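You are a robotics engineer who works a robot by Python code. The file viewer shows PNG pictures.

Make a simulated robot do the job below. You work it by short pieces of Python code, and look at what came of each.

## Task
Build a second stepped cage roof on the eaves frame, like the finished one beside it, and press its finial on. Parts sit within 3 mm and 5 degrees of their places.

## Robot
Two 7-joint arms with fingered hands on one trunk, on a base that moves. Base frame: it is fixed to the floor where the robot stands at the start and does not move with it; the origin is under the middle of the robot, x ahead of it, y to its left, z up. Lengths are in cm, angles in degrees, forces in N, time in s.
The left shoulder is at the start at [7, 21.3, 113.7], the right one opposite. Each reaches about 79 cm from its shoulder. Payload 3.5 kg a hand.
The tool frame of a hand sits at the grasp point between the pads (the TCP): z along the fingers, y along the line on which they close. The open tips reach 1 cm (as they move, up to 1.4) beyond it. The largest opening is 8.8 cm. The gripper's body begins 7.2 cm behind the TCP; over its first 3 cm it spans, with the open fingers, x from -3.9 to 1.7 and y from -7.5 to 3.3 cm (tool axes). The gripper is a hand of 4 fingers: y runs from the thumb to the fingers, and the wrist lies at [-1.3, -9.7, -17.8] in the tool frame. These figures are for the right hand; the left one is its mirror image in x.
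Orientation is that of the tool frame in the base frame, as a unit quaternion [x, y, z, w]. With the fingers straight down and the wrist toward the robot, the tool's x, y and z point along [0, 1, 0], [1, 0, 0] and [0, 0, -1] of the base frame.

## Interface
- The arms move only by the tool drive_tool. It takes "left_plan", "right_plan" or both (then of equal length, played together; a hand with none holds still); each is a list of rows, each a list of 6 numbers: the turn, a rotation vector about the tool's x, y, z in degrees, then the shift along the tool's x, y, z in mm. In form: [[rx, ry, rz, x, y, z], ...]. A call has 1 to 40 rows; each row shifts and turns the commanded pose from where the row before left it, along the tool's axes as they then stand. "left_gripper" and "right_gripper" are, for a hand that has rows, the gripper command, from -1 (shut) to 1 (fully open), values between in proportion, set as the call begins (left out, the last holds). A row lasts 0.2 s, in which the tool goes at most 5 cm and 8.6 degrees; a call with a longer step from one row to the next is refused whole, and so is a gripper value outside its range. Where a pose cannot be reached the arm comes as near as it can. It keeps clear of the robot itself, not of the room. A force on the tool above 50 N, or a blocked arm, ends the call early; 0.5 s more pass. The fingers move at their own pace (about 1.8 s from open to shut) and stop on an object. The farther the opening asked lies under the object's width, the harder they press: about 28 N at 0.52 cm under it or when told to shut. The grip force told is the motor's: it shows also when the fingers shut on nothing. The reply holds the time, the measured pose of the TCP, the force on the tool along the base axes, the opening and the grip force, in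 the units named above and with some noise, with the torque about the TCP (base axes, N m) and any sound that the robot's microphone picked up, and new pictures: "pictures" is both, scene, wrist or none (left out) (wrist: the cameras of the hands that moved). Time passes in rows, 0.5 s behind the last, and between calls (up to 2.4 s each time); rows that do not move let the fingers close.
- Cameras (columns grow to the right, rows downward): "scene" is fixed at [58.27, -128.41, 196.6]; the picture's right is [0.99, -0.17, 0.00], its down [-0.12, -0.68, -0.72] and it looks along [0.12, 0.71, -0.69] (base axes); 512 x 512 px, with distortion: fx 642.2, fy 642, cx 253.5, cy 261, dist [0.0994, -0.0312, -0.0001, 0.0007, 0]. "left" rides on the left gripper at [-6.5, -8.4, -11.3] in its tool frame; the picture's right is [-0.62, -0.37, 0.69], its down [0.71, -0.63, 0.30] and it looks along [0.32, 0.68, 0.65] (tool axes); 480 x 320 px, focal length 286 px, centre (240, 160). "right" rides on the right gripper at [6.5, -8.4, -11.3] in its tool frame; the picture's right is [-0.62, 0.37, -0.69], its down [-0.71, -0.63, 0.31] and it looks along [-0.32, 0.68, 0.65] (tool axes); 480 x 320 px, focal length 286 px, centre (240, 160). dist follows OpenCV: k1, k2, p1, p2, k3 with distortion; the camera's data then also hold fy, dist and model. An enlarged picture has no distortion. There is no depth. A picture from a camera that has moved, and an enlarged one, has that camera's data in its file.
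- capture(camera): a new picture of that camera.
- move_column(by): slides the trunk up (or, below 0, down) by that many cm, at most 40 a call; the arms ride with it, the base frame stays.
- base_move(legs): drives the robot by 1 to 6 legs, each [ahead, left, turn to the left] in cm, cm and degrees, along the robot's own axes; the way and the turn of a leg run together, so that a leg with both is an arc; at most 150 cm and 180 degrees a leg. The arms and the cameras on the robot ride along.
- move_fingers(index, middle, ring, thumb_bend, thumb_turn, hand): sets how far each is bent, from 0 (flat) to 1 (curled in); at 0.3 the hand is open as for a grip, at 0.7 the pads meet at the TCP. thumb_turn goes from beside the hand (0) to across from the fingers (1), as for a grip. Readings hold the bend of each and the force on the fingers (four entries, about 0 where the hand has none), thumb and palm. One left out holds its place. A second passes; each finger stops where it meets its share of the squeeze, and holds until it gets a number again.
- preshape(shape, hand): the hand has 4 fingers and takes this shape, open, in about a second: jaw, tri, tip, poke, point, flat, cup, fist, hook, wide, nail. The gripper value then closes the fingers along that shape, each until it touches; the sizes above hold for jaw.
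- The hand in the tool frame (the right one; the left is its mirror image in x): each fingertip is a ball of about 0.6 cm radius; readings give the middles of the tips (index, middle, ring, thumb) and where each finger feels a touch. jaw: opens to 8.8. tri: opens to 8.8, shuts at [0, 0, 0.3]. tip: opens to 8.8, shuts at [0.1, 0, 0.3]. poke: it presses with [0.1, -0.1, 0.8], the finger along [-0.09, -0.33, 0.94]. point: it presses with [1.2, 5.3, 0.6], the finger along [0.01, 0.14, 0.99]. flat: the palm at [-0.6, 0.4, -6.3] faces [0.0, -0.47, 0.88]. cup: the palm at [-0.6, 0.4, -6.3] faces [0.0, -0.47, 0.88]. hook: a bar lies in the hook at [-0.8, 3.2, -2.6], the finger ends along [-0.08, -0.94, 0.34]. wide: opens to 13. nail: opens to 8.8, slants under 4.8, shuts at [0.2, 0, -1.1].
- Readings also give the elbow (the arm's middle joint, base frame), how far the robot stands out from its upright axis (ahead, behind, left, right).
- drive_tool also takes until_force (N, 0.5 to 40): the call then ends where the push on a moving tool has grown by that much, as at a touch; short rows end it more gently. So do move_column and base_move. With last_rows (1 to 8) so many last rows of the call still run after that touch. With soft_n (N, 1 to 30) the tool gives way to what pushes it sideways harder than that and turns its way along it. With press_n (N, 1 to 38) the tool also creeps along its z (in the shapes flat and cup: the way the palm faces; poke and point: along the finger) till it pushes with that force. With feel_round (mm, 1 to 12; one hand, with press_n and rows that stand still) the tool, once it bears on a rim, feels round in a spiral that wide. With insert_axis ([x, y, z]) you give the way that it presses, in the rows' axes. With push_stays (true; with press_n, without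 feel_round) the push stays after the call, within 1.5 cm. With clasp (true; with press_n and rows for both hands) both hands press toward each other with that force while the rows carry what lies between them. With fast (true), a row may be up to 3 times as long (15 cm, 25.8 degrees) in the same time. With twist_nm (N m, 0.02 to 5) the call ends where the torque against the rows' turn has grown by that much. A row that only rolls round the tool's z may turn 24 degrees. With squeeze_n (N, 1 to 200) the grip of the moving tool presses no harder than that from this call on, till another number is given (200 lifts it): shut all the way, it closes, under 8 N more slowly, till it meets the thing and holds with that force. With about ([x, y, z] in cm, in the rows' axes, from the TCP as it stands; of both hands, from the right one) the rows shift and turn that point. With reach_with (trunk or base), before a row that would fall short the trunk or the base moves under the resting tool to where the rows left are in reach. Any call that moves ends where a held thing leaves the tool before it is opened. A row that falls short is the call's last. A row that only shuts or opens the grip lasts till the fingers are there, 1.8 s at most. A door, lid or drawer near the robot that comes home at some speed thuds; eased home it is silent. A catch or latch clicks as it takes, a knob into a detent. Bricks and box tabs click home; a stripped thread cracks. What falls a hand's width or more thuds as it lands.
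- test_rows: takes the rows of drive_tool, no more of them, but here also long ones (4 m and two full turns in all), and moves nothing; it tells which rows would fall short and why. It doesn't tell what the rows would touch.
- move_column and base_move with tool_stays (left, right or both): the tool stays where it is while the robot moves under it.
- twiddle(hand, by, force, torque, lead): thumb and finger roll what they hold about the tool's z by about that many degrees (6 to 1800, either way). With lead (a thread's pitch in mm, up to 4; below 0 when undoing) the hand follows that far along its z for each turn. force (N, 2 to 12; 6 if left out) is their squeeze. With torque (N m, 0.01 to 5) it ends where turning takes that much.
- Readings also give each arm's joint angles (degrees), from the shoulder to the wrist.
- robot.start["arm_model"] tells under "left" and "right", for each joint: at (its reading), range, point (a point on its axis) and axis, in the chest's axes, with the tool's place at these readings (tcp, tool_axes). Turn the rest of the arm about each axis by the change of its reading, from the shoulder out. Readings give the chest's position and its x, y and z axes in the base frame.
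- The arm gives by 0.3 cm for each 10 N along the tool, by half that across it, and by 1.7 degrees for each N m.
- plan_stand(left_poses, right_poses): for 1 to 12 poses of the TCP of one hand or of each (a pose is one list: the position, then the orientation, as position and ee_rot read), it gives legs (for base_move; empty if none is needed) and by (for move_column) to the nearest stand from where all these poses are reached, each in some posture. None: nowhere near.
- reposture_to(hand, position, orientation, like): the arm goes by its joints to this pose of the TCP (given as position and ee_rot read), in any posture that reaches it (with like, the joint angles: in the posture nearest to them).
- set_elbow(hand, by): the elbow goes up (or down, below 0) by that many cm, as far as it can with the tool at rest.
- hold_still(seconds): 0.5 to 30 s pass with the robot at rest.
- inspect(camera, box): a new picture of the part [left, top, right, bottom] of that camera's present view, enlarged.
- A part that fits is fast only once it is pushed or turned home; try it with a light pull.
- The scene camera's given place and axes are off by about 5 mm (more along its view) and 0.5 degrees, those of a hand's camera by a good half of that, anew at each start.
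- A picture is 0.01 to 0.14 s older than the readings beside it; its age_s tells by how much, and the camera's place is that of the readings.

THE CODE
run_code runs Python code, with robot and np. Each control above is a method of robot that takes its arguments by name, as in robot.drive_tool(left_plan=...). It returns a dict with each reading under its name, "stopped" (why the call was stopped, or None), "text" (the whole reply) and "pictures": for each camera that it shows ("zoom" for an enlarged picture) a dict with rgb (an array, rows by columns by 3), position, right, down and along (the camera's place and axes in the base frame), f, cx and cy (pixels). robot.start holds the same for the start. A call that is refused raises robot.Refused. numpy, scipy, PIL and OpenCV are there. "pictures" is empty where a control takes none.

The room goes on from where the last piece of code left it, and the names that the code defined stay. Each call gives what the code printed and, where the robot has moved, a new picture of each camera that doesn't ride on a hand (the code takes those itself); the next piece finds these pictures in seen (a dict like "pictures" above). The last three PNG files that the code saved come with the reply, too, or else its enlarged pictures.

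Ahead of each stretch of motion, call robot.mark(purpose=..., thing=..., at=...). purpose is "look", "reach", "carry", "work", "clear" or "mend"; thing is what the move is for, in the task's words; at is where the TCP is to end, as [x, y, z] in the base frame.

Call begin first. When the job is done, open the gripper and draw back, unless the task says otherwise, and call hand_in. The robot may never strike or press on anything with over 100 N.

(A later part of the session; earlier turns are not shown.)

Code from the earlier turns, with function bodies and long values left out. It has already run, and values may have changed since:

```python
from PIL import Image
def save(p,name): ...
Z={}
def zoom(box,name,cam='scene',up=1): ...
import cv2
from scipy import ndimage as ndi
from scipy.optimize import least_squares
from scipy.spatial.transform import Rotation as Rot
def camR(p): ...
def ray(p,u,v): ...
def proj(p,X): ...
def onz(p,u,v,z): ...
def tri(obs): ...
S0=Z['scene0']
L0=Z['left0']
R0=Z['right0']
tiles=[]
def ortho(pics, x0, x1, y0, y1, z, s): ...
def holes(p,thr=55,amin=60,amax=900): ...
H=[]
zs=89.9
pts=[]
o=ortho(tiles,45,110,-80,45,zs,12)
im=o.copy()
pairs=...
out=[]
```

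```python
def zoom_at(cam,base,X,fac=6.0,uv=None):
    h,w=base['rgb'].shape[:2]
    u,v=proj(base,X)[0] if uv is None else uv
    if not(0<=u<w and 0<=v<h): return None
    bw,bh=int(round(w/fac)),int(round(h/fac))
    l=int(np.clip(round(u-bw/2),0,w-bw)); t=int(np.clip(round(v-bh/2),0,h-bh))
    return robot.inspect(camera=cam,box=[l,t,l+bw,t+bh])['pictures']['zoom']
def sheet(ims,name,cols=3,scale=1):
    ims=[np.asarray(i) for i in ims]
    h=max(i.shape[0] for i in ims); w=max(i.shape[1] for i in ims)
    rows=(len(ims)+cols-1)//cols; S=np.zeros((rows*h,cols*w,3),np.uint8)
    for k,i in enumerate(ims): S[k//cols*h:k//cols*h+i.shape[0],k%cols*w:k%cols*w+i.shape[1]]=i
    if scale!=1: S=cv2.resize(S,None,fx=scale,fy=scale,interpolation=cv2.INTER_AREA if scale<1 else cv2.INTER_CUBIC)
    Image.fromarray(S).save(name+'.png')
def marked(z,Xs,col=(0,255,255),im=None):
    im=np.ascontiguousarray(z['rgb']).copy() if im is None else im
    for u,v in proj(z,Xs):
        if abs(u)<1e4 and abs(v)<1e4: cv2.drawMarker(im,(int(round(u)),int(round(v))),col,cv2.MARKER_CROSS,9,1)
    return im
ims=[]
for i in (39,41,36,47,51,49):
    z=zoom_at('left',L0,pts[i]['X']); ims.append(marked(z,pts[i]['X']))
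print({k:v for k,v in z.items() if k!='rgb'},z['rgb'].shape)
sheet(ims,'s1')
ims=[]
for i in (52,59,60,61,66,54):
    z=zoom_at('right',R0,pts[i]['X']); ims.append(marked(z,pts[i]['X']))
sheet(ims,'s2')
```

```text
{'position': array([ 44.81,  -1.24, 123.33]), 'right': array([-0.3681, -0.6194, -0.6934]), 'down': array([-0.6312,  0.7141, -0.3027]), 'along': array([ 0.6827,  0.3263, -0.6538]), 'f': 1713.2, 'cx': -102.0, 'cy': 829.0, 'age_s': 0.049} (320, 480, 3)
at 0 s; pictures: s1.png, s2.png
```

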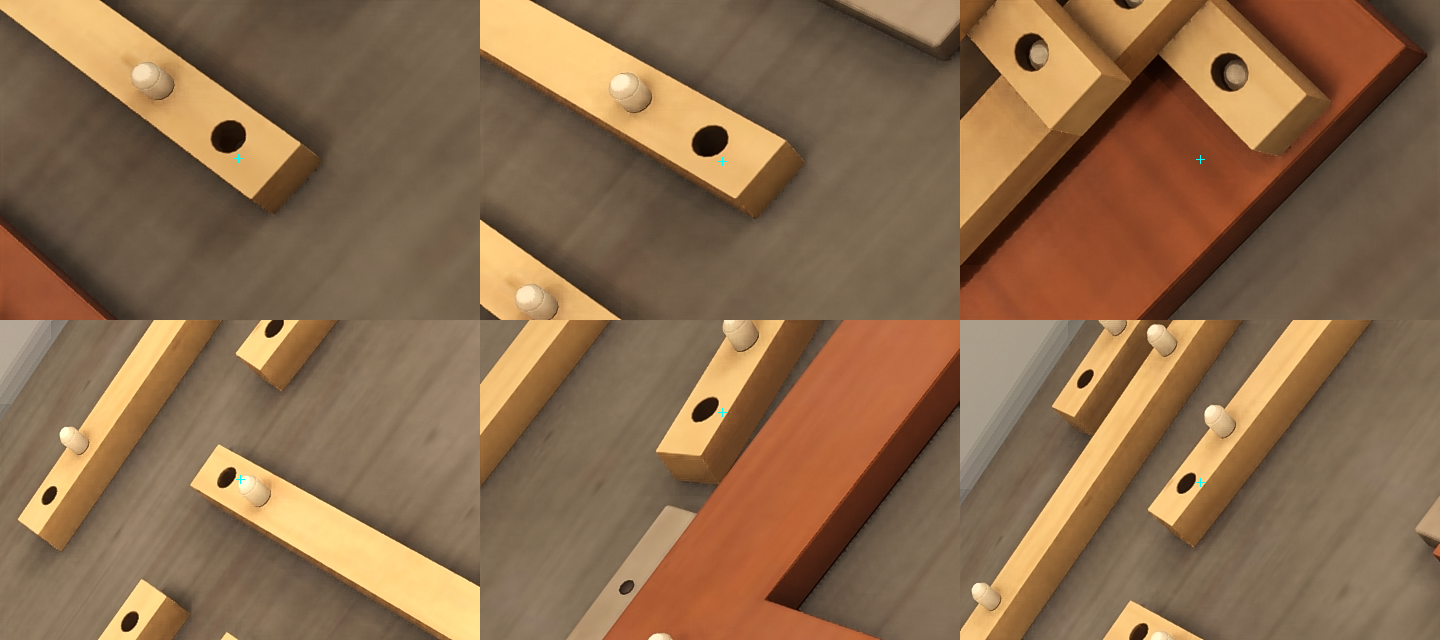

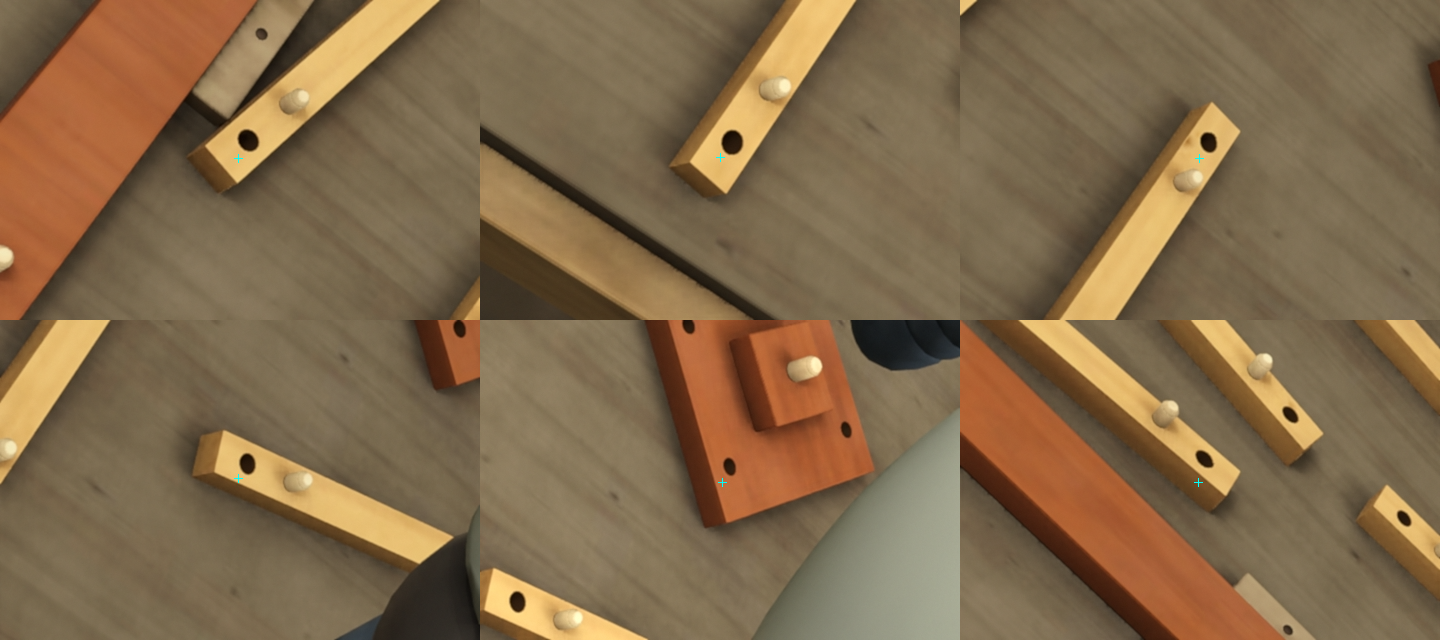

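```python
HR=0.33
def find_hole(z,X,search=45,n=(0,0,1),rad=HR,uv=None,dbg=False):
    """centre of the dark hole nearest to the projection of X; continuous pixel coordinates"""
    R=z['rgb'][...,0].astype(float); h,w=R.shape
    X=np.asarray(X,float); c=proj(z,X)[0]
    n=np.asarray(n,float); e1=np.cross(n,[0.3,1,0.01]); e1/=np.linalg.norm(e1); e2=np.cross(n,e1)
    th=np.linspace(0,2*np.pi,48,endpoint=False)
    E=proj(z,X+rad*(np.outer(np.cos(th),e1)+np.outer(np.sin(th),e2)))-c
    if uv is not None: c=np.array(uv,float)
    def samp(P): return ndi.map_coordinates(R,[P[...,1]-0.5,P[...,0]-0.5],order=1,mode='nearest')
    g=np.arange(-search,search+1,1.0 if search<=20 else 2.0); G=np.stack(np.meshgrid(g,g),-1).reshape(-1,2); G=G[np.linalg.norm(G,axis=1)<=search]
    C=c+G
    ins=samp(C[:,None]+0.72*E[None,::2]); outs=samp(C[:,None]+1.3*E[None,::2])
    sc=np.percentile(outs-ins,30,axis=1)+0.3*(outs-ins).mean(1)-0.15*np.linalg.norm(G,axis=1)*20/max(search,20)
    k=np.argmax(sc); c1=C[k]
    if sc[k]<45: return None
    s=np.linspace(0.55,1.5,58)
    for it in range(3):
        P=c1+s[None,:,None]*E[:,None,:]; I=samp(P)
        lo=I[:,(s>0.6)&(s<0.85)].min(1); hi=np.median(I[:,(s>1.2)&(s<1.4)],axis=1); mid=(lo+hi)/2
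        rr=np.full(len(th),np.nan)
        for j in range(len(th)):
            if hi[j]-lo[j]<50: continue
            idx=np.where((I[j,:-1]<mid[j])&(I[j,1:]>=mid[j])&(s[:-1]>0.7)&(s[:-1]<1.3))[0]
            if len(idx)==0: continue
            q=idx[np.argmin(abs(s[idx]-1))]; rr[j]=s[q]+(mid[j]-I[j,q])/(I[j,q+1]-I[j,q])*(s[1]-s[0])
        ok=~np.isnan(rr)
        if ok.sum()<24: return None
        A=np.c_[np.ones(len(th)),np.cos(th),np.sin(th)]
        f=least_squares(lambda p:A[ok]@p-rr[ok],[1,0,0],loss='cauchy',f_scale=0.025).x
        c1=c1+f[1]*(E[0]-E[24])/2+f[2]*(E[12]-E[36])/2
    res=A[ok]@f-rr[ok]
    if not(3<c1[0]<w-3 and 3<c1[1]<h-3): return None
    return dict(uv=c1,r=f[0]*rad,inl=int((abs(res)<0.06).sum()),off=c1-c)
names={}
for k,(i,j) in pairs.items(): names[k+'0']=pts[i]['X'].copy(); names[k+'1']=pts[j]['X'].copy()
for k,i in enumerate((64,65,70,66)): names['C%d'%k]=pts[i]['X'].copy()
obs0={}
for nm,X in names.items():
    line=nm
    for cam,base,sr in (('scene',S0,8),('left',L0,36),('right',R0,32)):
        z=zoom_at(cam,base,X)
        if z is None: continue
        d=find_hole(z,X,search=sr)
        if d: 
            obs0[(cam,nm)]=({k:v for k,v in z.items() if k!='rgb'},d)
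            line+=f" | {cam} r={d['r']:.3f} inl={d['inl']} off={d['off'].round(1)}"
    print(line)
Image.fromarray(np.zeros((8,8,3),np.uint8)).save('nil.png')
```

```text
a0 | scene r=0.319 inl=48 off=[0.4 0.5]
a1 | scene r=0.319 inl=48 off=[0.5 0.6]
b0 | scene r=0.313 inl=48 off=[0.4 0.4]
b1 | scene r=0.315 inl=48 off=[0.6 0.6] | left r=0.318 inl=48 off=[-9.8 -0.7]
c0 | scene r=0.314 inl=48 off=[0.4 0.3]
c1 | scene r=0.318 inl=48 off=[0.4 0.3] | left r=0.317 inl=45 off=[-10.6   1.8]
d0 | scene r=0.316 inl=48 off=[0.4 0.4]
d1 | scene r=0.318 inl=48 off=[0.7 0.6] | left r=0.322 inl=48 off=[-11.5  -2.1]
e0 | scene r=0.320 inl=48 off=[0.6 0.5] | left r=0.331 inl=48 off=[ -9.8 -21.1]
e1 | scene r=0.319 inl=48 off=[0.2 0.5] | left r=0.324 inl=48 off=[-11.6  -4.6]
f0 | scene r=0.321 inl=48 off=[0.8 0.7] | left r=0.330 inl=48 off=[-11.7 -19.7]
f1 | scene r=0.319 inl=48 off=[0.5 0.5] | left r=0.322 inl=48 off=[-12.9  -1.1]
g0 | scene r=0.317 inl=48 off=[0.4 0.5] | left r=0.315 inl=47 off=[-11.8   1.9]
g1 | scene r=0.320 inl=48 off=[0.4 0.6] | left r=0.319 inl=47 off=[-15.1   4.3]
h0 | scene r=0.320 inl=48 off=[0.5 0.5] | left r=0.318 inl=42 off=[-14.    5.1]
h1 | scene r=0.323 inl=48 off=[0.8 0.8] | right r=0.304 inl=48 off=[  5.3 -23.1]
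i0 | scene r=0.320 inl=48 off=[0.5 0.5] | left r=0.319 inl=48 off=[-14.    0.9]
i1 | scene r=0.324 inl=48 off=[0.3 0.4] | right r=0.311 inl=48 off=[  5.6 -23.3]
j0 | scene r=0.325 inl=43 off=[0.5 0.3] | left r=0.324 inl=48 off=[-17.1  -2.8] | right r=0.317 inl=44 off=[  5.7 -26. ]
j1 | scene r=0.326 inl=48 off=[0.3 0.4] | right r=0.314 inl=43 off=[  6.1 -22.8]
k0 | scene r=0.324 inl=48 off=[0.4 0.4] | right r=0.308 inl=48 off=[  5.6 -22.1]
k1 | scene r=0.328 inl=48 off=[0.5 0.5] | right r=0.304 inl=19 off=[-26.7   3.4]
l0 | scene r=0.324 inl=48 off=[0.6 0.5] | right r=0.302 inl=48 off=[  5.6 -21.5]
l1 | scene r=0.325 inl=48 off=[0.2 0.4] | right r=0.301 inl=48 off=[  5.8 -18.5]
m0 | scene r=0.327 inl=48 off=[0.5 0.4] | right r=0.322 inl=48 off=[  9.9 -17.2]
m1 | scene r=0.324 inl=48 off=[0.2 0.1] | right r=0.311 inl=48 off=[  6.5 -19.4]
n0 | scene r=0.326 inl=48 off=[0.6 0.5] | right r=0.312 inl=48 off=[  7.5 -17.2]
n1 | scene r=0.326 inl=48 off=[0.2 0.2] | right r=0.309 inl=48 off=[  6.5 -18.1]
o0 | scene r=0.330 inl=48 off=[0.6 0.3] | right r=0.324 inl=48 off=[ 12.2 -14.7]
o1 | scene r=0.327 inl=45 off=[0.3 0.6] | right r=0.320 inl=44 off=[  9.3 -15.6]
p0 | scene r=0.329 inl=48 off=[0.4 0.4] | right r=0.318 inl=48 off=[  9.5 -14.5]
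p1 | scene r=0.331 inl=48 off=[0.6 0.3]
q0 | scene r=0.325 inl=48 off=[0.3 0.4]
q1 | scene r=0.327 inl=48 off=[0.9 0.7]
r0 | scene r=0.328 inl=48 off=[0.5 0.2]
r1 | scene r=0.327 inl=48 off=[0.7 0.6]
C0 | scene r=0.333 inl=48 off=[0.3 0.2] | right r=0.317 inl=48 off=[  7.6 -15.6]
C1 | scene r=0.334 inl=48 off=[0.2 0. ] | right r=0.313 inl=31 off=[  7.  -15.5]
C2 | scene r=0.333 inl=48 off=[0.3 0.3] | right r=0.316 inl=48 off=[  7.2 -14.6]
C3 | scene r=0.335 inl=48 off=[0.4 0.3] | right r=0.319 inl=48 off=[  7.8 -14.8]
at 0 s; pictures: nil.png
```

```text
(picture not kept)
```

```python
SP={'k':23.4,'h':23.4,'c':21.6,'f':21.6,'i':19.8,'m':19.8,'p':18.0,'e':18.0,'b':16.2,'l':16.2,'d':14.4,'r':14.4,'g':12.6,'q':12.6,'j':10.8,'o':10.8,'a':9.0,'n':9.0}
def corr(p,c):
    R=camR(p); q=dict(p)
    R2=Rot.from_rotvec(np.radians(c[3:6])).as_matrix()@R
    q['position']=np.asarray(p['position'])+R.T@c[:3]; q['right'],q['down'],q['along']=R2
    return q
keys=list(SP)
good={k:v for k,v in obs0.items() if v[1]['inl']>=40}
def unpack(x):
    cs={'scene':x[0:6],'left':x[6:12],'right':x[12:18]}; zt=x[18]; sc=x[19]; P={}
    for i,k in enumerate(keys):
        cx,cy,a=x[20+3*i:23+3*i]; d=np.array([np.cos(a),np.sin(a),0])*SP[k]/2*sc; c=np.array([cx,cy,zt])
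        P[k+'0']=c-d;P[k+'1']=c+d
    cx,cy,a,zc=x[-4:]; e=np.array([np.cos(a),np.sin(a),0]); f=np.array([-np.sin(a),np.cos(a),0]); c=np.array([cx,cy,zc])
    for k,(s1,s2) in enumerate(((-1,1),(1,1),(1,-1),(-1,-1))): P['C%d'%k]=c+sc*(3.6*s1*e+2.7*s2*f)
    return cs,P
def res0(x,scs=1e-2):
    cs,P=unpack(x); r=[]
    for (cam,nm),(z,d) in good.items(): r+=list((proj(corr(z,cs[cam]),P[nm])[0]-d['uv'])/0.4)
    r+=list(cs['scene']/[.5,.5,.8,.4,.4,.4])+list(cs['left']/[.25,.25,.4,.25,.25,.25])+list(cs['right']/[.25,.25,.4,.25,.25,.25])+[(x[19]-1)/scs]
    return np.array(r)
x0=[0]*18+[89.9,1]
for k in keys:
    A,B=names[k+'0'],names[k+'1']; x0+=[*((A+B)/2)[:2],np.arctan2(B[1]-A[1],B[0]-A[0])]
d=names['C1']-names['C0']; x0+=[*np.mean([names['C%d'%k] for k in range(4)],0)[:2],np.arctan2(d[1],d[0]),89.9]
for scs in (1e-2,1e-5):
    s=least_squares(res0,x0,args=(scs,),x_scale='jac'); x=s.x
    sd=np.sqrt(np.diag(np.linalg.inv(s.jac.T@s.jac)))
    print('rms px',np.sqrt(np.mean(s.fun[:-19]**2))*0.4,'\n',x[:18].reshape(3,6).round(3),x[18:20],x[-4:],'\n',sd[:20].round(3),sd[20:23])
CAL,P0=unpack(x); CAL={k:v.copy() for k,v in CAL.items()}; ZT=x[18]
for i,k in enumerate(keys): print(k,SP[k],x[20+3*i:22+3*i].round(2),np.degrees(x[22+3*i]).round(2))
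xba0=x.copy()
```

```text
rms px 0.06935574458561 
 [[-0.365 -0.222 -0.144 -0.068 -0.307  0.515]
 [ 0.017  0.082 -0.055 -0.25   0.275  0.063]
 [ 0.092 -0.031  0.391  0.055  0.014  0.181]] [90.24716586  1.00313258] [ 79.33726602 -58.3973496   -0.63015894  90.24947185] 
 [0.345 0.235 0.589 0.026 0.113 0.1   0.183 0.198 0.26  0.117 0.088 0.099
 0.182 0.182 0.232 0.111 0.061 0.096 0.293 0.005] [0.31917132 0.23394498 0.00259537]
rms px 0.0698602213119771 
 [[-0.445 -0.299  0.217 -0.067 -0.296  0.52 ]
 [ 0.044  0.036 -0.112 -0.248  0.272  0.07 ]
 [ 0.086 -0.048  0.393  0.05   0.015  0.188]] [90.38212408  1.00000001] [ 79.22110069 -58.28906051  -0.62999092  90.3845854 ] 
 [0.322 0.204 0.22  0.025 0.112 0.1   0.179 0.185 0.245 0.117 0.088 0.098
 0.182 0.18  0.232 0.111 0.061 0.095 0.21  0.   ] [0.20912555 0.21715224 0.00258058]
k 23.4 [ 91.77 -41.21] -79.16
h 23.4 [ 96.31 -17.13] -83.67
c 21.6 [91.28 19.9 ] -87.22
f 21.6 [74.11 -2.16] 7.22
i 19.8 [ 87.92 -14.66] -87.66
m 19.8 [ 74.76 -37.71] -5.2
p 18.0 [ 67.34 -61.83] -70.91
e 18.0 [70.36  1.74] 6.56
b 16.2 [86.08 20.77] -82.21
l 16.2 [ 98.78 -43.55] -82.46
d 14.4 [83.21 11.13] -83.35
r 14.4 [ 83.58 -70.88] 5.78
g 12.6 [91.85 -3.09] -83.29
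q 12.6 [ 96.28 -63.95] -99.01
j 10.8 [ 82.08 -18.89] -75.73
o 10.8 [ 62.52 -46.03] 0.08
a 9.0 [50.33 19.22] -77.78
n 9.0 [ 83.48 -45.98] -9.87
at 0 s; pictures: none, as the robot has not moved
```

```python
def C(z,cam): return corr(z,CAL[cam])
def samp3(z,P):
    uv=proj(z,P.reshape(-1,3)); return np.stack([ndi.map_coordinates(z['rgb'][...,c].astype(float),[uv[:,1]-.5,uv[:,0]-.5],order=1,mode='nearest') for c in range(3)],-1).reshape(P.shape[:-1]+(3,))
def edges(prof,s,k=4):
    g=np.linalg.norm(np.gradient(ndi.gaussian_filter1d(prof,1.5,axis=0),axis=0),axis=1)
    i=[j for j in range(1,len(g)-1) if g[j]>g[j-1] and g[j]>=g[j+1]]; i=sorted(i,key=lambda j:-g[j])[:k]
    return sorted([(round(float(s[j]),3),round(float(g[j]),1)) for j in i])
for k,cam,base in (('e','left',L0),('f','left',L0),('o','scene',S0),('r','scene',S0),('o','right',R0)):
    A,B=P0[k+'0'],P0[k+'1']; e=(B-A)/np.linalg.norm(B-A); f=np.cross([0,0,1],e)
    z=C(zoom_at(cam,base,A+e*2),cam)
    s=np.arange(-2.5,2.5,0.01); t=np.arange(3,4.5,0.05)
    print(k,cam,'across',edges(samp3(z,A+s[:,None,None]*f+t[None,:,None]*e).mean(1),s))
    s=np.arange(-2.5,0.5,0.01)
    if cam=='scene': print('  down',edges(samp3(z,A-0.7*f+s[:,None,None]*np.array([0,0,1])+t[None,:,None]*e).mean(1),s))
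    t=np.arange(-0.3,0.3,0.05);s=np.arange(-2.5,-0.4,0.01)
    print('  end',edges(samp3(z,A+s[:,None,None]*e+t[None,:,None]*f).mean(1),s,2))
def ring(c,r,n=40):
    th=np.linspace(0,2*np.pi,n); return np.asarray(c)+r*np.c_[np.cos(th),np.sin(th),0*th]
def draw(im,z,P,k=1,col=(0,255,255)):
    uv=(proj(z,P)*k-0.5); cv2.polylines(im,[np.round(uv*16).astype(np.int32)],False,col,1,cv2.LINE_AA,4)
def crop(z,X,half=40,k=6):
    u,v=proj(z,X)[0]; l=int(u-half);t=int(v-half)
    q=dict(z); im=cv2.warpAffine(np.ascontiguousarray(z['rgb']),np.array([[k,0,-l*k+(k-1)/2],[0,k,-t*k+(k-1)/2]],float),(2*half*k,2*half*k),flags=cv2.INTER_CUBIC)
    q['rgb']=im;q['f']=z['f']*k;q['cx']=(z['cx']-l)*k;q['cy']=(z['cy']-t)*k; return q
ims=[]
for k,cam,base,end in (('e','left',L0,0),('i','left',L0,0),('r','scene',S0,0)):
    A,B=P0[k+'0'],P0[k+'1']; e=(B-A)/np.linalg.norm(B-A); D=A+1.8*e
    z=crop(C(zoom_at(cam,base,D),cam),D+[0,0,.45],40 if k=='e' else 30,6 if k=='e' else 8); im=z['rgb'].copy()
    for h,r in ((0,.3),(.6,.3),(.9,.15)): draw(im,z,ring(D+[0,0,h],r))
    ims+=[im,z['rgb']]
sheet(ims[::2]+ims[1::2],'s1')
```

```text
e left across [(-1.18, 2.1), (-0.98, 2.8), (-0.7, 53.8), (0.7, 47.3)]
  end [(-1.75, 3.3), (-1.18, 35.0)]
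f left across [(-0.83, 2.1), (-0.69, 52.2), (0.69, 41.1), (0.78, 6.3)]
  end [(-1.78, 3.7), (-1.19, 34.8)]
o scene across [(-1.55, 10.8), (-0.68, 20.4), (0.7, 21.2), (0.8, 2.2)]
  down [(-1.26, 1.3), (-1.13, 8.4), (0.03, 16.3), (0.15, 1.3)]
  end [(-1.19, 24.1), (-0.43, 0.9)]
r scene across [(-1.26, 11.6), (-0.68, 19.8), (0.7, 31.7), (0.78, 2.5)]
  down [(-1.25, 0.9), (-1.12, 6.6), (-0.19, 1.3), (0.04, 11.4)]
  end [(-1.44, 2.1), (-1.19, 29.1)]
o right across [(-0.7, 28.7), (0.7, 18.9), (1.0, 2.0), (1.1, 5.9)]
  end [(-1.67, 5.7), (-1.19, 27.5)]
at 0 s; pictures: s1.png
```

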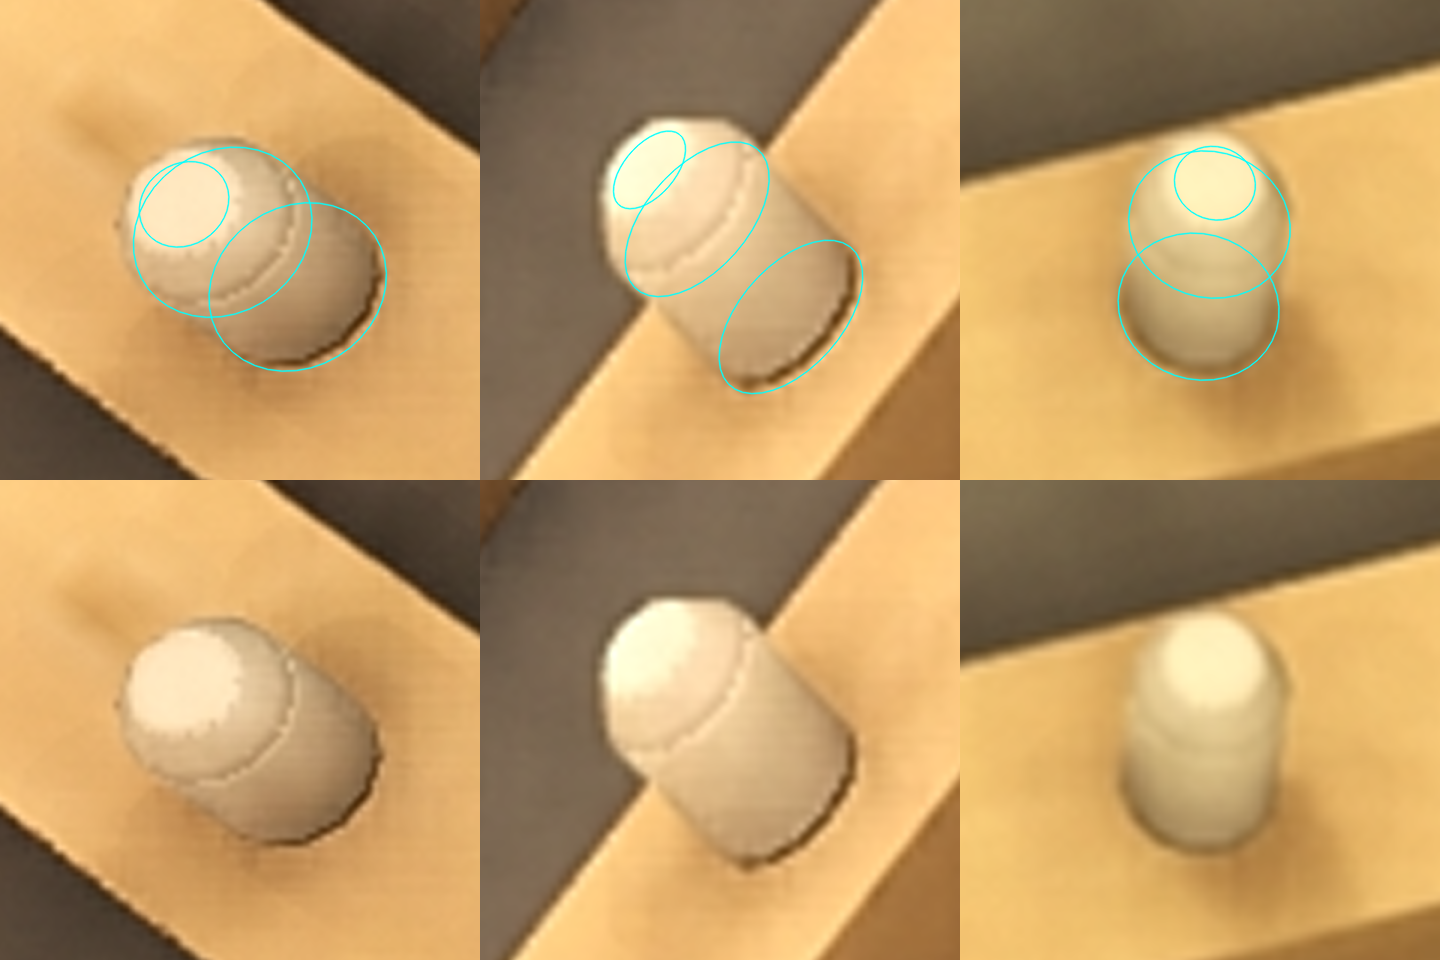

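```python
from scipy.spatial import ConvexHull
from scipy.optimize import minimize
DW=[0.29,0.68,0.18,0.95]
def outline(z,D,dw=None,n=64,ax=(0,0,1)):
    r,h1,r2,h2=DW if dw is None else dw
    ax=np.asarray(ax,float)
    P=np.vstack([ring(D,r,48),ring(D+h1*ax,r,48),ring(D+h2*ax,r2,48)]); uv=proj(z,P)
    hv=uv[ConvexHull(uv).vertices]; hv=np.vstack([hv,hv[:1]])
    s=np.r_[0,np.cumsum(np.linalg.norm(np.diff(hv,axis=0),axis=1))]; t=np.linspace(0,s[-1],n,endpoint=False)
    Q=np.c_[np.interp(t,s,hv[:,0]),np.interp(t,s,hv[:,1])]
    T=np.roll(Q,-1,0)-np.roll(Q,1,0); T/=np.linalg.norm(T,axis=1)[:,None]; N=np.c_[T[:,1],-T[:,0]]
    N*=np.sign(((Q-Q.mean(0))*N).sum(1))[:,None]
    return Q,N
def find_dowel(z,D,search=12,dw=None,ax=(0,0,1)):
    D=np.asarray(D,float); g=z['rgb'].astype(float); Bc=g[...,2]
    Q,N=outline(z,D,dw,ax=ax); c=proj(z,D)[0]; size=np.linalg.norm(Q-Q.mean(0),axis=1).min()
    def samp(P,im=Bc): return ndi.map_coordinates(im,[P[...,1]-0.5,P[...,0]-0.5],order=1,mode='nearest')
    gg=np.arange(-search,search+1,1.0 if search<=20 else 2.0); G=np.stack(np.meshgrid(gg,gg),-1).reshape(-1,2)
    w=max(1.5,size*0.15)
    d=np.clip(samp(Q+G[:,None]-w*N)-samp(Q+G[:,None]+w*N),-10,45).mean(1); k=np.argmax(d); off=G[k].copy()
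    if d[k]<12: return None
    s=np.linspace(-1.6*w,1.6*w,33)
    for it in range(2):
        I=samp(Q[:,None]+off+s[None,:,None]*N[:,None]); gr=-np.gradient(ndi.gaussian_filter1d(I,2,axis=1),axis=1)
        amp=I[:,:6].mean(1)-I[:,-6:].mean(1); ok=amp>18
        if ok.sum()<16: return None
        wv=np.clip(gr-0.5*gr.max(1,keepdims=True),0,None)+1e-9; e=(wv*s).sum(1)/wv.sum(1)
        f=least_squares(lambda p:np.r_[N[ok]@p[:2]+p[2]-e[ok],p[2]*1.5],[0,0,0],loss='cauchy',f_scale=0.6).x; off+=f[:2]
    res=N[ok]@f[:2]+f[2]-e[ok]
    return dict(uv=c+off,off=off,inl=int((abs(res)<max(0.8,size*0.06)).sum()),grow=f[2],sc=d[k])
for k,cam,base in (('e','left',L0),('i','left',L0),('f','left',L0),('r','scene',S0),('o','scene',S0),('k','scene',S0),('o','right',R0),('m','right',R0)):
    A,B=P0[k+'0'],P0[k+'1']; e=(B-A)/np.linalg.norm(B-A); D=A+1.8*e
    z=C(zoom_at(cam,base,D),cam); d=find_dowel(z,D); print(k,cam,d and (d['off'].round(2),d['inl'],round(d['grow'],2),round(d['sc'])))
S0c=C(S0,'scene')
FD=[onz(S0c,u/2,v/2,ZT) for u,v in ((347,640),(537,601),(482,468),(310,499))]
fobs=[];ims=[]
for i,D in enumerate(FD):
    ob=[]
    for cam,base in (('scene',S0),('left',L0),('right',R0)):
        z=zoom_at(cam,C(base,cam),D)
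        if z is None: continue
        z=C(z,cam); d=find_dowel(z,D,search=20)
        if d: print(i,cam,d['off'].round(2),d['inl'],onz(z,*d['uv'],ZT).round(3)); ob.append((z,*d['uv'])); fobs.append((i,cam,z,d['uv']))
    if len(ob)>1: print('  tri',tri(ob))
zf=C(zoom_at('scene',S0,None,uv=(124,160)),'scene'); zf=crop(zf,onz(S0c,124,157,90),60,8)
Image.fromarray(zf['rgb']).save('fin.png')
```

```text
e left (array([-0.11,  0.13]), 40, np.float64(-0.78), 21)
i left (array([0.25, 0.65]), 30, np.float64(0.05), 25)
f left (array([0.48, 0.33]), 37, np.float64(-0.59), 19)
r scene (array([-0.83, -0.95]), 41, np.float64(-0.7), 24)
o scene (array([-0.55, -0.46]), 23, np.float64(-0.71), 21)
k scene (array([ 0.99, -1.92]), 22, np.float64(-0.02), 20)
o right (array([ 6.54, -0.9 ]), 29, np.float64(-0.35), 22)
m right None
0 scene [ 1.31 -1.66] 63 [ 57.077 -34.106  90.382]
0 right [ 0.95 -2.69] 52 [ 57.093 -34.148  90.382]
  tri (array([ 57.07621062, -34.14310988,  90.42278776]), [0.0018040296866864637, 0.0018040296866758132])
1 scene [ 0.26 -1.87] 62 [ 78.54  -31.653  90.382]
1 right [ 0.28 -2.61] 51 [ 78.602 -31.69   90.382]
  tri (array([ 78.53683601, -31.69264751,  90.43759425]), [0.010326819110094927, 0.010326819110094133])
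2 scene [ 1.27 -0.02] 56 [75.878 -8.413 90.382]
2 left [-1.9 -3.5] 49 [75.948 -8.449 90.382]
2 right [ 3.77 -0.85] 31 [75.95  -8.414 90.382]
  tri (array([75.88754028, -8.44508345, 90.43331423]), [0.023148897624558393, 0.011711274191613403, 0.012725962418093019])
3 scene [ 2.1  -0.14] 52 [ 54.407 -10.853  90.382]
at 0 s; pictures: fin.png
```

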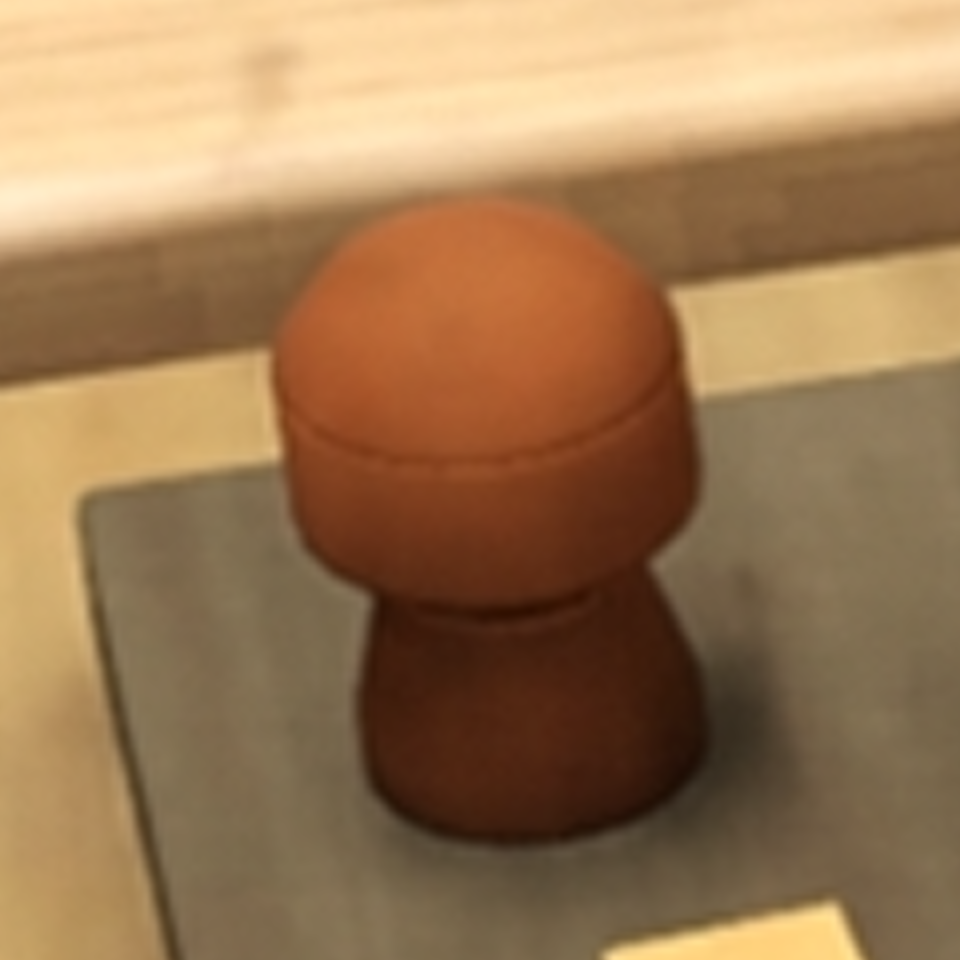

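```python
AM=robot.start['arm_model']
def rotm(a,t):
    K=np.array([[0,-a[2],a[1]],[a[2],0,-a[0]],[-a[1],a[0],0]]); return np.eye(3)+np.sin(t)*K+(1-np.cos(t))*K@K
MOD={}
for h in ('left','right'):
    m=AM[h]; ax=np.array(m['axis']); ax/=np.linalg.norm(ax,axis=1)[:,None]
    U,_,Vt=np.linalg.svd(np.array(m['tool_axes']).T)
    MOD[h]=dict(at=np.array(m['at']),rng=np.array(m['range']),pt=np.array(m['point']),ax=ax,tcp=np.array(m['tcp']),R=U@Vt)
def fk(h,q):
    m=MOD[h]; R=np.eye(3); t=np.zeros(3); P=[];A=[]
    for i in range(7):
        P.append(R@m['pt'][i]+t); A.append(R@m['ax'][i])
        Ri=rotm(m['ax'][i],np.radians(q[i]-m['at'][i])); t=R@(m['pt'][i]-Ri@m['pt'][i])+t; R=R@Ri
    return R@m['tcp']+t,R@m['R'],np.array(P),np.array(A)
def Rpsi(psi):
    a=np.radians(psi); return np.array([[-np.sin(a),np.cos(a),0],[np.cos(a),np.sin(a),0],[0,0,-1.]]).T
def ik(h,p,R,q0,n=60,null=0.15):
    m=MOD[h]; q=np.array(q0,float); lo,hi=m['rng'].T
    for it in range(n):
        t,Rr,P,A=fk(h,q); e=np.r_[p-t,20*Rot.from_matrix(R@Rr.T).as_rotvec()]
        J=np.vstack([np.cross(A,t-P).T,20*A.T]); Ji=J.T@np.linalg.inv(J@J.T+2*np.eye(6))
        g=np.exp(-(q-lo)/12)-np.exp(-(hi-q)/12)
        dq=Ji@e+(null*(np.eye(7)-Ji@J)@g if it<n-10 else 0)
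        dq*=min(1,0.25/max(1e-9,abs(dq).max())); q=np.clip(q+np.degrees(dq),lo,hi)
    t,Rr,P,A=fk(h,q); err=np.linalg.norm(np.r_[p-t,20*Rot.from_matrix(R@Rr.T).as_rotvec()])
    return q,err,np.minimum(q-lo,hi-q).min(),P
def reach(h,xyz,psi,stand,q0=None):
    bx,by,hd,cz=stand; Rb=rotm([0,0,1],np.radians(hd))
    return ik(h,Rb.T@(np.array(xyz)-[bx+0.6,by,cz]),Rb.T@Rpsi(psi),MOD[h]['at'] if q0 is None else q0)
# reach maps in chest axes (right arm)
for cz in (113.6,127):
  for psi in (0,90,-90):
    print('cz',cz,'psi',psi)
    for y in (20,10,0,-10,-20,-30,-40,-50):
        row=''
        for x in (20,25,30,35,40,45,50,55,60,65,70,75):
            q,e,mg,P=reach('right',(x,y,91),psi,(0,0,0,cz)); row+=('%4d'%mg if e<0.3 else '   .')
        print('%4d'%y,row)
```

```text
cz 113.6 psi 0
  20    .   .   .   .   .   .   .   .   .   .   .   .
  10    .   .   .   .   2   5   6   6   2   .   .   .
   0    .   .   1   8  15  18  19  18  16  11   2   .
 -10    .   .   .   .   4  14  25  25  22  18  11  12
 -20    .   .   .   .   .  10  21  26  23  20  15  20
 -30    .   .   .   .   4  14  25  24  23  22  23  15
 -40    .   .   1   8  16  26  31  31  31  33  32   .
 -50   16  19  23  28  32  34  36  38  39  31   .   .
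cz 113.6 psi 90
  20    6  10  12  12  11   9   4   .   .   .   .   .
  10    5  11  19  22  21  18  15   9   9   .   .   .
   0    .   .   7  17  26  24  21  18  19   .   .   .
 -10    .   .   1  12  24  27  27  27  30  11   .   .
 -20    .   .   4  16  27  35  35  33  35   .   .   .
 -30    0   7  16  26  33  34  33  33  31   .   .   .
 -40   20  26  28  30  33  33  33  30   .   .   .   .
 -50   23  23  25  30  32  28  18   .   .   .   .   .
cz 113.6 psi -90
  20    .   .   .   .   .   .   .   .   .   .   .   .
  10    .   .   .   .   .   .   .   .   .   .   .   .
   0    .   .   .   .   .   .   .   .   .   .   .   .
 -10    1   8   9   8   7   4   0   .   .   .   .   .
 -20    .   .   1  12  17  15  12   7   0   2   .   .
 -30    .   .   .   7  19  21  18  12   6   8   .   .
 -40    .   .   0  10  21  20  17  14  13  20   .   .
 -50    .   4  11  19  19  19  19  21  25   .   .   .
cz 127 psi 0
  20    .   .   .   .   .   .   .   .   .   .   .   .
  10    .   .   .   .   1   6   8   6   0   .   .   .
   0    .   0   .   4  12  17  19  18  15   9   1   .
 -10    .   .   1   9  17  26  26  24  21  17   9   .
 -20    .   .   .   4  12  21  29  27  24  20  16   .
 -30    .   .   2   8  16  25  29  27  25  24  27   .
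 -40    8  10  15  21  28  37  37  35  34  36   9   .
 -50   22  28  32  34  35  37  39  41  40   9   .   .
cz 127 psi 90
  20   10  12  13  12  10   6   0   .   .   .   .   .
  10   17  22  22  21  20  17  12   6   .   .   .   .
   0    4  10  18  26  24  22  19  15  19   .   .   .
 -10    .   5  14  24  28  26  25  25  30   .   .   .
 -20    1   9  17  27  36  35  33  31  29   .   .   .
 -30   13  20  28  35  34  33  31  37   .   .   .   .
 -40   31  34  34  34  33  32  38   9   .   .   .   .
 -50   32  33  33  33  35  29   .   .   .   .   .   .
cz 127 psi -90
  20    .   .   .   .   .   .   .   .   .   .   .   .
  10    .   .   .   .   .   .   .   .   .   .   .   .
   0    .   .   .   .   .   .   .   .   .   .   .   .
 -10    0   2   4   5   4   3   .   .   .   .   .   .
 -20    1   7  15  16  15  14  11   6   0   .   .   .
 -30    .   2  10  20  22  20  17  12   8   9   .   .
 -40    .   5  13  22  23  21  18  16  17   .   .   .
 -50   11  16  22  25  24  23  23  25  31   .   .   .
at 0 s; pictures: none, as the robot has not moved
```

```python
z=zoom([60,45,180,165],'h1',up=2); zc=C(z,'scene')
im=cv2.resize(z['rgb'],None,fx=2,fy=2,interpolation=cv2.INTER_CUBIC)
pL=np.array(robot.start['left_position']); RL=Rot.from_quat(robot.start['left_ee_rot']).as_matrix()
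for t in list(robot.start['left_fingertips'])+[[-6.5,-8.4,-11.3],[1.3,-9.7,-17.8],[0,0,0]]:
    u,v=proj(zc,pL+RL@np.array(t))[0]*2; cv2.circle(im,(int(u),int(v)),int(0.6*2*z['f']/160),(255,0,0),1)
Image.fromarray(im).save('h1.png')
z=zoom([0,105,140,245],'h2',up=2); zc=C(z,'scene')
im=cv2.resize(z['rgb'],None,fx=2,fy=2,interpolation=cv2.INTER_CUBIC)
pL=np.array(robot.start['right_position']); RL=Rot.from_quat(robot.start['right_ee_rot']).as_matrix()
for t in list(robot.start['right_fingertips'])+[[6.5,-8.4,-11.3],[-1.3,-9.7,-17.8],[0,0,0]]:
    u,v=proj(zc,pL+RL@np.array(t))[0]*2; cv2.circle(im,(int(u),int(v)),int(0.6*2*z['f']/120),(255,0,0),1)
Image.fromarray(im).save('h2.png')
zoom([0,250,260,510],'h3',up=2)
FC=np.array([66.476,-21.256,0]); TH=6.52
Ruv=rotm([0,0,1],np.radians(TH))
def uvz(X): return (np.asarray(X)-FC)@Ruv
def W(u,v,z): return FC+Ruv@np.array([u,v,z])
R0c=C(R0,'right')
for a,b in (((891,466),(703,132)),((920,600),(737,181)),((946,538),(816,146))):
    X,e=tri([(S0c,a[0]/2,a[1]/2),(R0c,b[0]/2,b[1]/2)]); print('switch',uvz(X).round(1),e)
for n_,(u,v),zz in (('mat far corner',(914,897),89.18),('table far corner',(943,926),88.2),('table near L',(219,312),88.2),('table near R',(372,1020),88.2),('table far L',(558,262),88.2),('base front',(168,790),25)):
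    X=onz(S0c,u/2,v/2,zz); print(n_,X.round(1),uvz(X).round(1))
```

```text
switch [ 35.8 -32.3 117.7] [3.482359506824375, 3.482359506824378]
switch [ 35.2 -42.1 115. ] [0.08766687805037025, 0.08766687805033964]
switch [ 35.2 -42.5 123.4] [0.2764732692927989, 0.27647326929282356]
mat far corner [106.2 -72.3  89.2] [ 33.7 -55.2  89.2]
table far corner [108.1 -74.9  88.2] [ 35.2 -58.   88.2]
table near L [43.6 33.8 88.2] [-16.5  57.3  88.2]
table near R [ 56.  -75.6  88.2] [-16.6 -52.8  88.2]
table far L [95.1 39.8 88.2] [35.3 57.4 88.2]
base front [26.6 -3.  25. ] [-37.5  22.6  25. ]
at 0 s; pictures: h1.png, h2.png, h3.png
```

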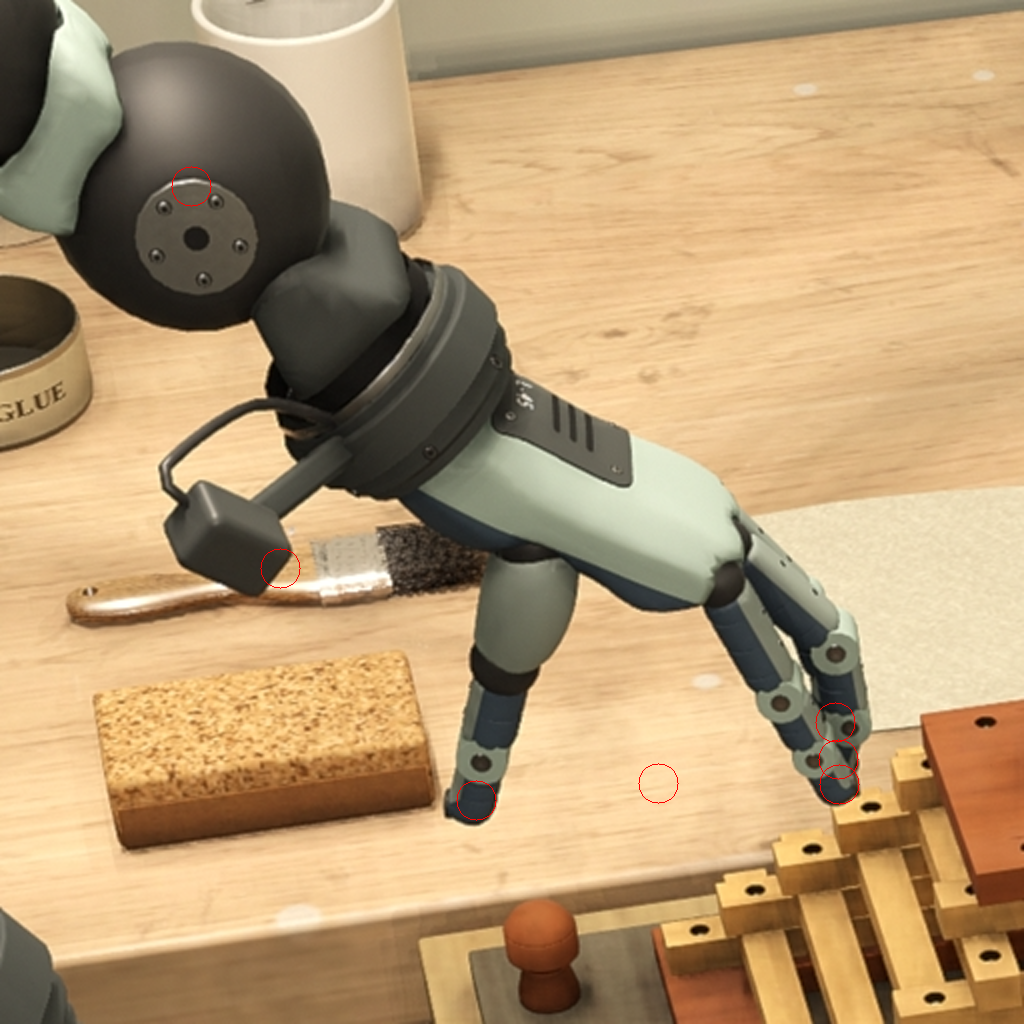

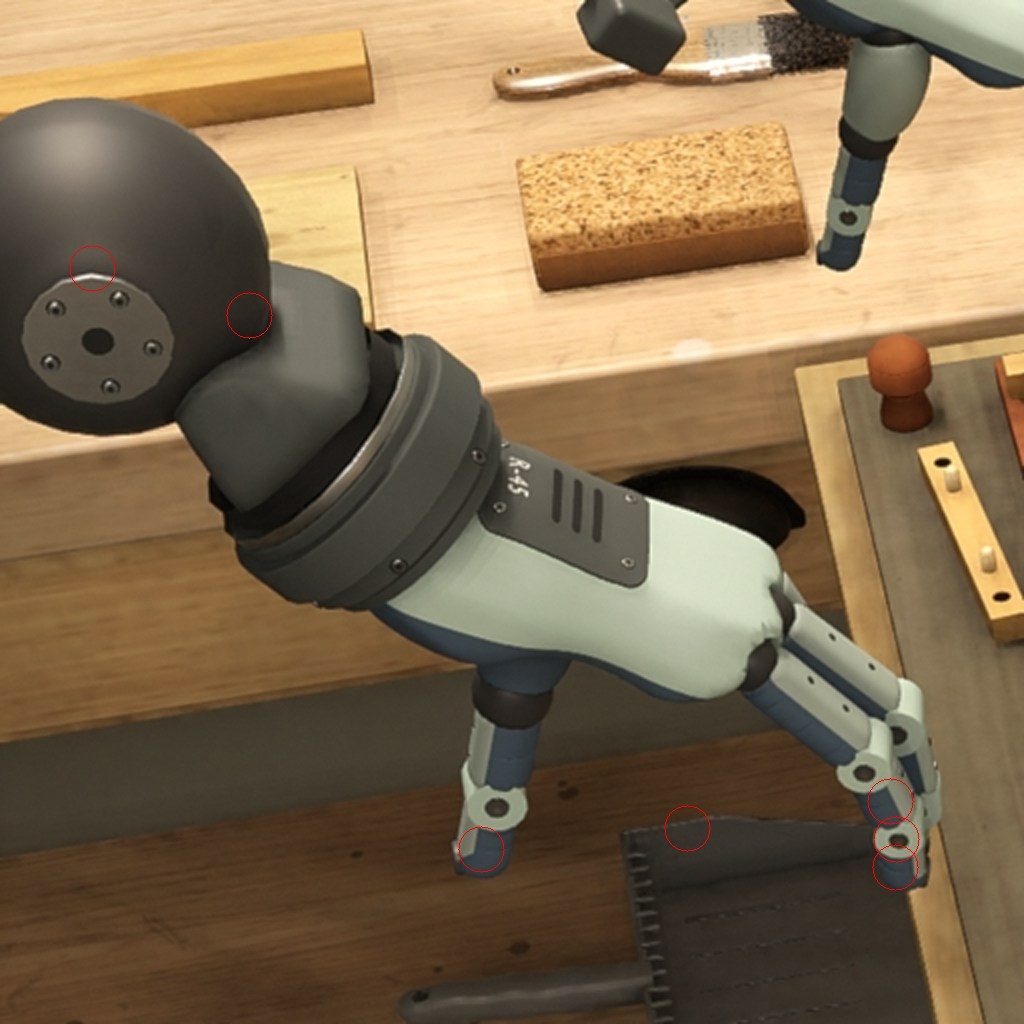

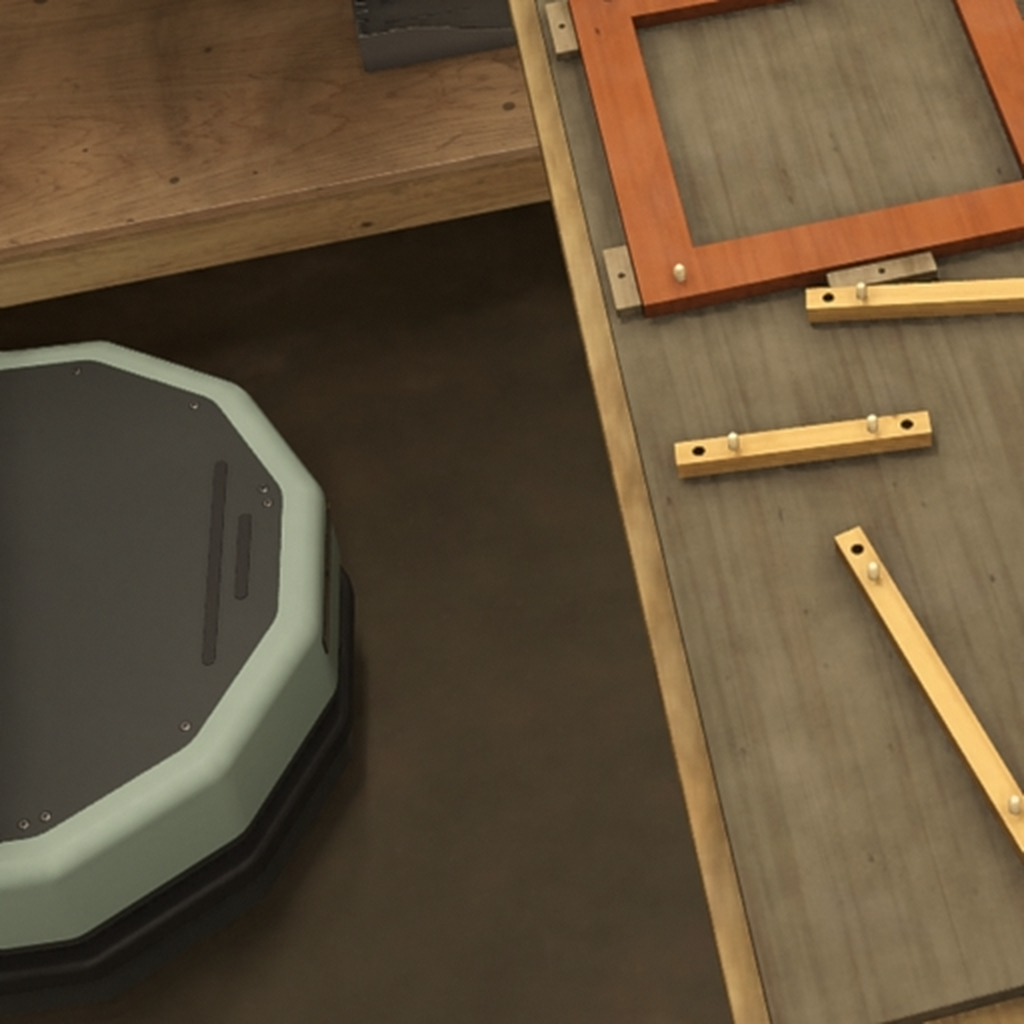

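```python
def slat(k):
    A,B=P0[k+'0'],P0[k+'1']; return (A+B)/2,np.degrees(np.arctan2(*(B-A)[1::-1]))
def psi_for(alpha,near):
    p=alpha+90; return near+((p-near+90)%180-90)
def place(n,side):
    off=(23.4-1.8*n)/2*side
    return W(off,0,0)[:2] if n%2 else W(0,off,0)[:2]
poses=[]
assign={'k':'right','h':'right','c':'left','f':'left','i':'left','m':'right','p':'right','e':'left','b':'left','l':'right','d':'left','r':'right','g':'left','q':'right','j':'left','o':'right','a':'left','n':'right'}
for k,h in assign.items():
    c,a=slat(k); poses.append((k,h,[c[0],c[1],90.3],psi_for(a,30 if h=='right' else -30)))
poses+=[('cap','right',[79.2,-58.3,91.5],53.9),('fin','left',[47.9,24,92],-30)]
poses+=[('1near','right',[*place(1,-1),92],6.5),('1far','right',[*place(1,1),92],6.5),('2L','left',[*place(2,1),93],-83.5),('2R','left',[*place(2,-1),93],-83.5),('3near','right',[*place(3,-1),94],6.5),('3farL','left',[*place(3,1),94],6.5),('4R','right',[*place(4,-1),95],96.5),('5near','right',[*place(5,-1),96],6.5),('9near','right',[*place(9,-1),101],6.5),('capP','right',[*FC[:2],103],6.5)]
print(' '*26,' '.join('%5s'%p[0] for p in poses))
for u in (-46,-44,-42,-40):
  for v in (-4,0):
    for hd in (0,6.5):
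      for cz in (120,):
        b=W(u,v,0); row=[]
        for nm,h,xyz,psi in poses:
            q,e,mg,P=reach(h,xyz,psi,(b[0],b[1],hd,cz)); row.append(mg if e<0.3 else -e)
        print('%5.0f %5.0f %5.1f %5.0f   '%(u,v,hd,cz),' '.join('%5.0f'%r for r in row))
```

```text
k     h     c     f     i     m     p     e     b     l     d     r     g     q     j     o     a     n   cap   fin 1near  1far    2L    2R 3near 3farL    4R 5near 9near  capP
  -46    -4   0.0   120       12   -13    -2    56    37    23    28    48    35    -3    61    -5    42    -1    31    31    20    36    33    28     0     8    35    43     3    35    22     6    10    11
  -46    -4   6.5   120       17    -6    -4    55    27    28    24    53     9    -1    58    -3    28    24    23    28    22    31    33    23     2    14    41    34     6    29    25     9    14    15
  -46     0   0.0   120       14    -8    -1    60    31    27    34    53    45    -3    60    -7    37    -2    25    35    13    33    31    27     5    13    35    37     8    29    24    11    15    16
  -46     0   6.5   120       19    -4    -3    52    20    32    30    56    31    -1    54    -5    23    -0    18    31    15    34    32    25     6    18    41    28    10    23    27    13    19    21
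  -44    -4   0.0   120       15   -12    -1    54    39    24    24    46    47    -1    58    -3    46    22    31    28    17    32    34    27    -1     9    30    39     1    34    23     4     9    11
  -44    -4   6.5   120       19    -5    -2    58    29    29    21    51    35    21    61    -2    34    35    25    23    19    31    34    24     0    14    36    36     3    29    26     7    13    15
  -44     0   0.0   120       16    -7    22    58    33    27    30    51    55    -1    57    -5    41    -1    25    31    10    35    32    24     2    14    30    37     6    28    24     9    15    16
  -44     0   6.5   120       20    -2    -1    55    24    32    27    55    45    25    58    -4    29    26    19    27    12    31    33    26     3    18    36    29     7    23    27    11    17    20
  -42    -4   0.0   120       17   -12    27    53    40    25    20    44    56    15    55    -2    49    28    31    24    14    32    34    23    -2    10    26    35    -1    30    24     2     8    11
  -42    -4   6.5   120       21    -4    -1    57    31    29    17    49    47    18    60    -1    38    32    25    19    17    33    34    26    -1    15    31    37     0    28    26     4    12    15
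  -42     0   0.0   120       18    -7    40    54    34    28    27    48    62    21    55    -4    43    25    25    27     8    31    33    20    -0    15    25    38     3    27    25     7    14    16
  -42     0   6.5   120       21    -1    22    58    26    32    24    53    55    22    60    -3    33    39    19    22     9    32    33    27     0    19    31    30     4    22    28     9    14    20
  -40    -4   0.0   120       20   -15    42    51    42    26    17    42    60    13    52    -1    51    26    31    19    10    32    35    20    -3    10    21    30    -2    26    25     0     7    10
  -40    -4   6.5   120       22    -5    27    55    33    29    14    47    56    18    58    21    41    31    25    15    15    34    34    28    -2    15    26    36    -1    28    27     2    10    14
  -40     0   0.0   120       20    -7    51    48    35    28    23    43    58    16    50    -3    46    33    25    23     6    32    33    17    -2    15    21    35     0    26    26     4    13    16
  -40     0   6.5   120       23    -1    39    54    28    32    20    48    63    21    56    -2    36    37    20    18     7    33    33    27    -1    19    26    31     1    22    26     6    10    16
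at 0 s; pictures: none, as the robot has not moved
```

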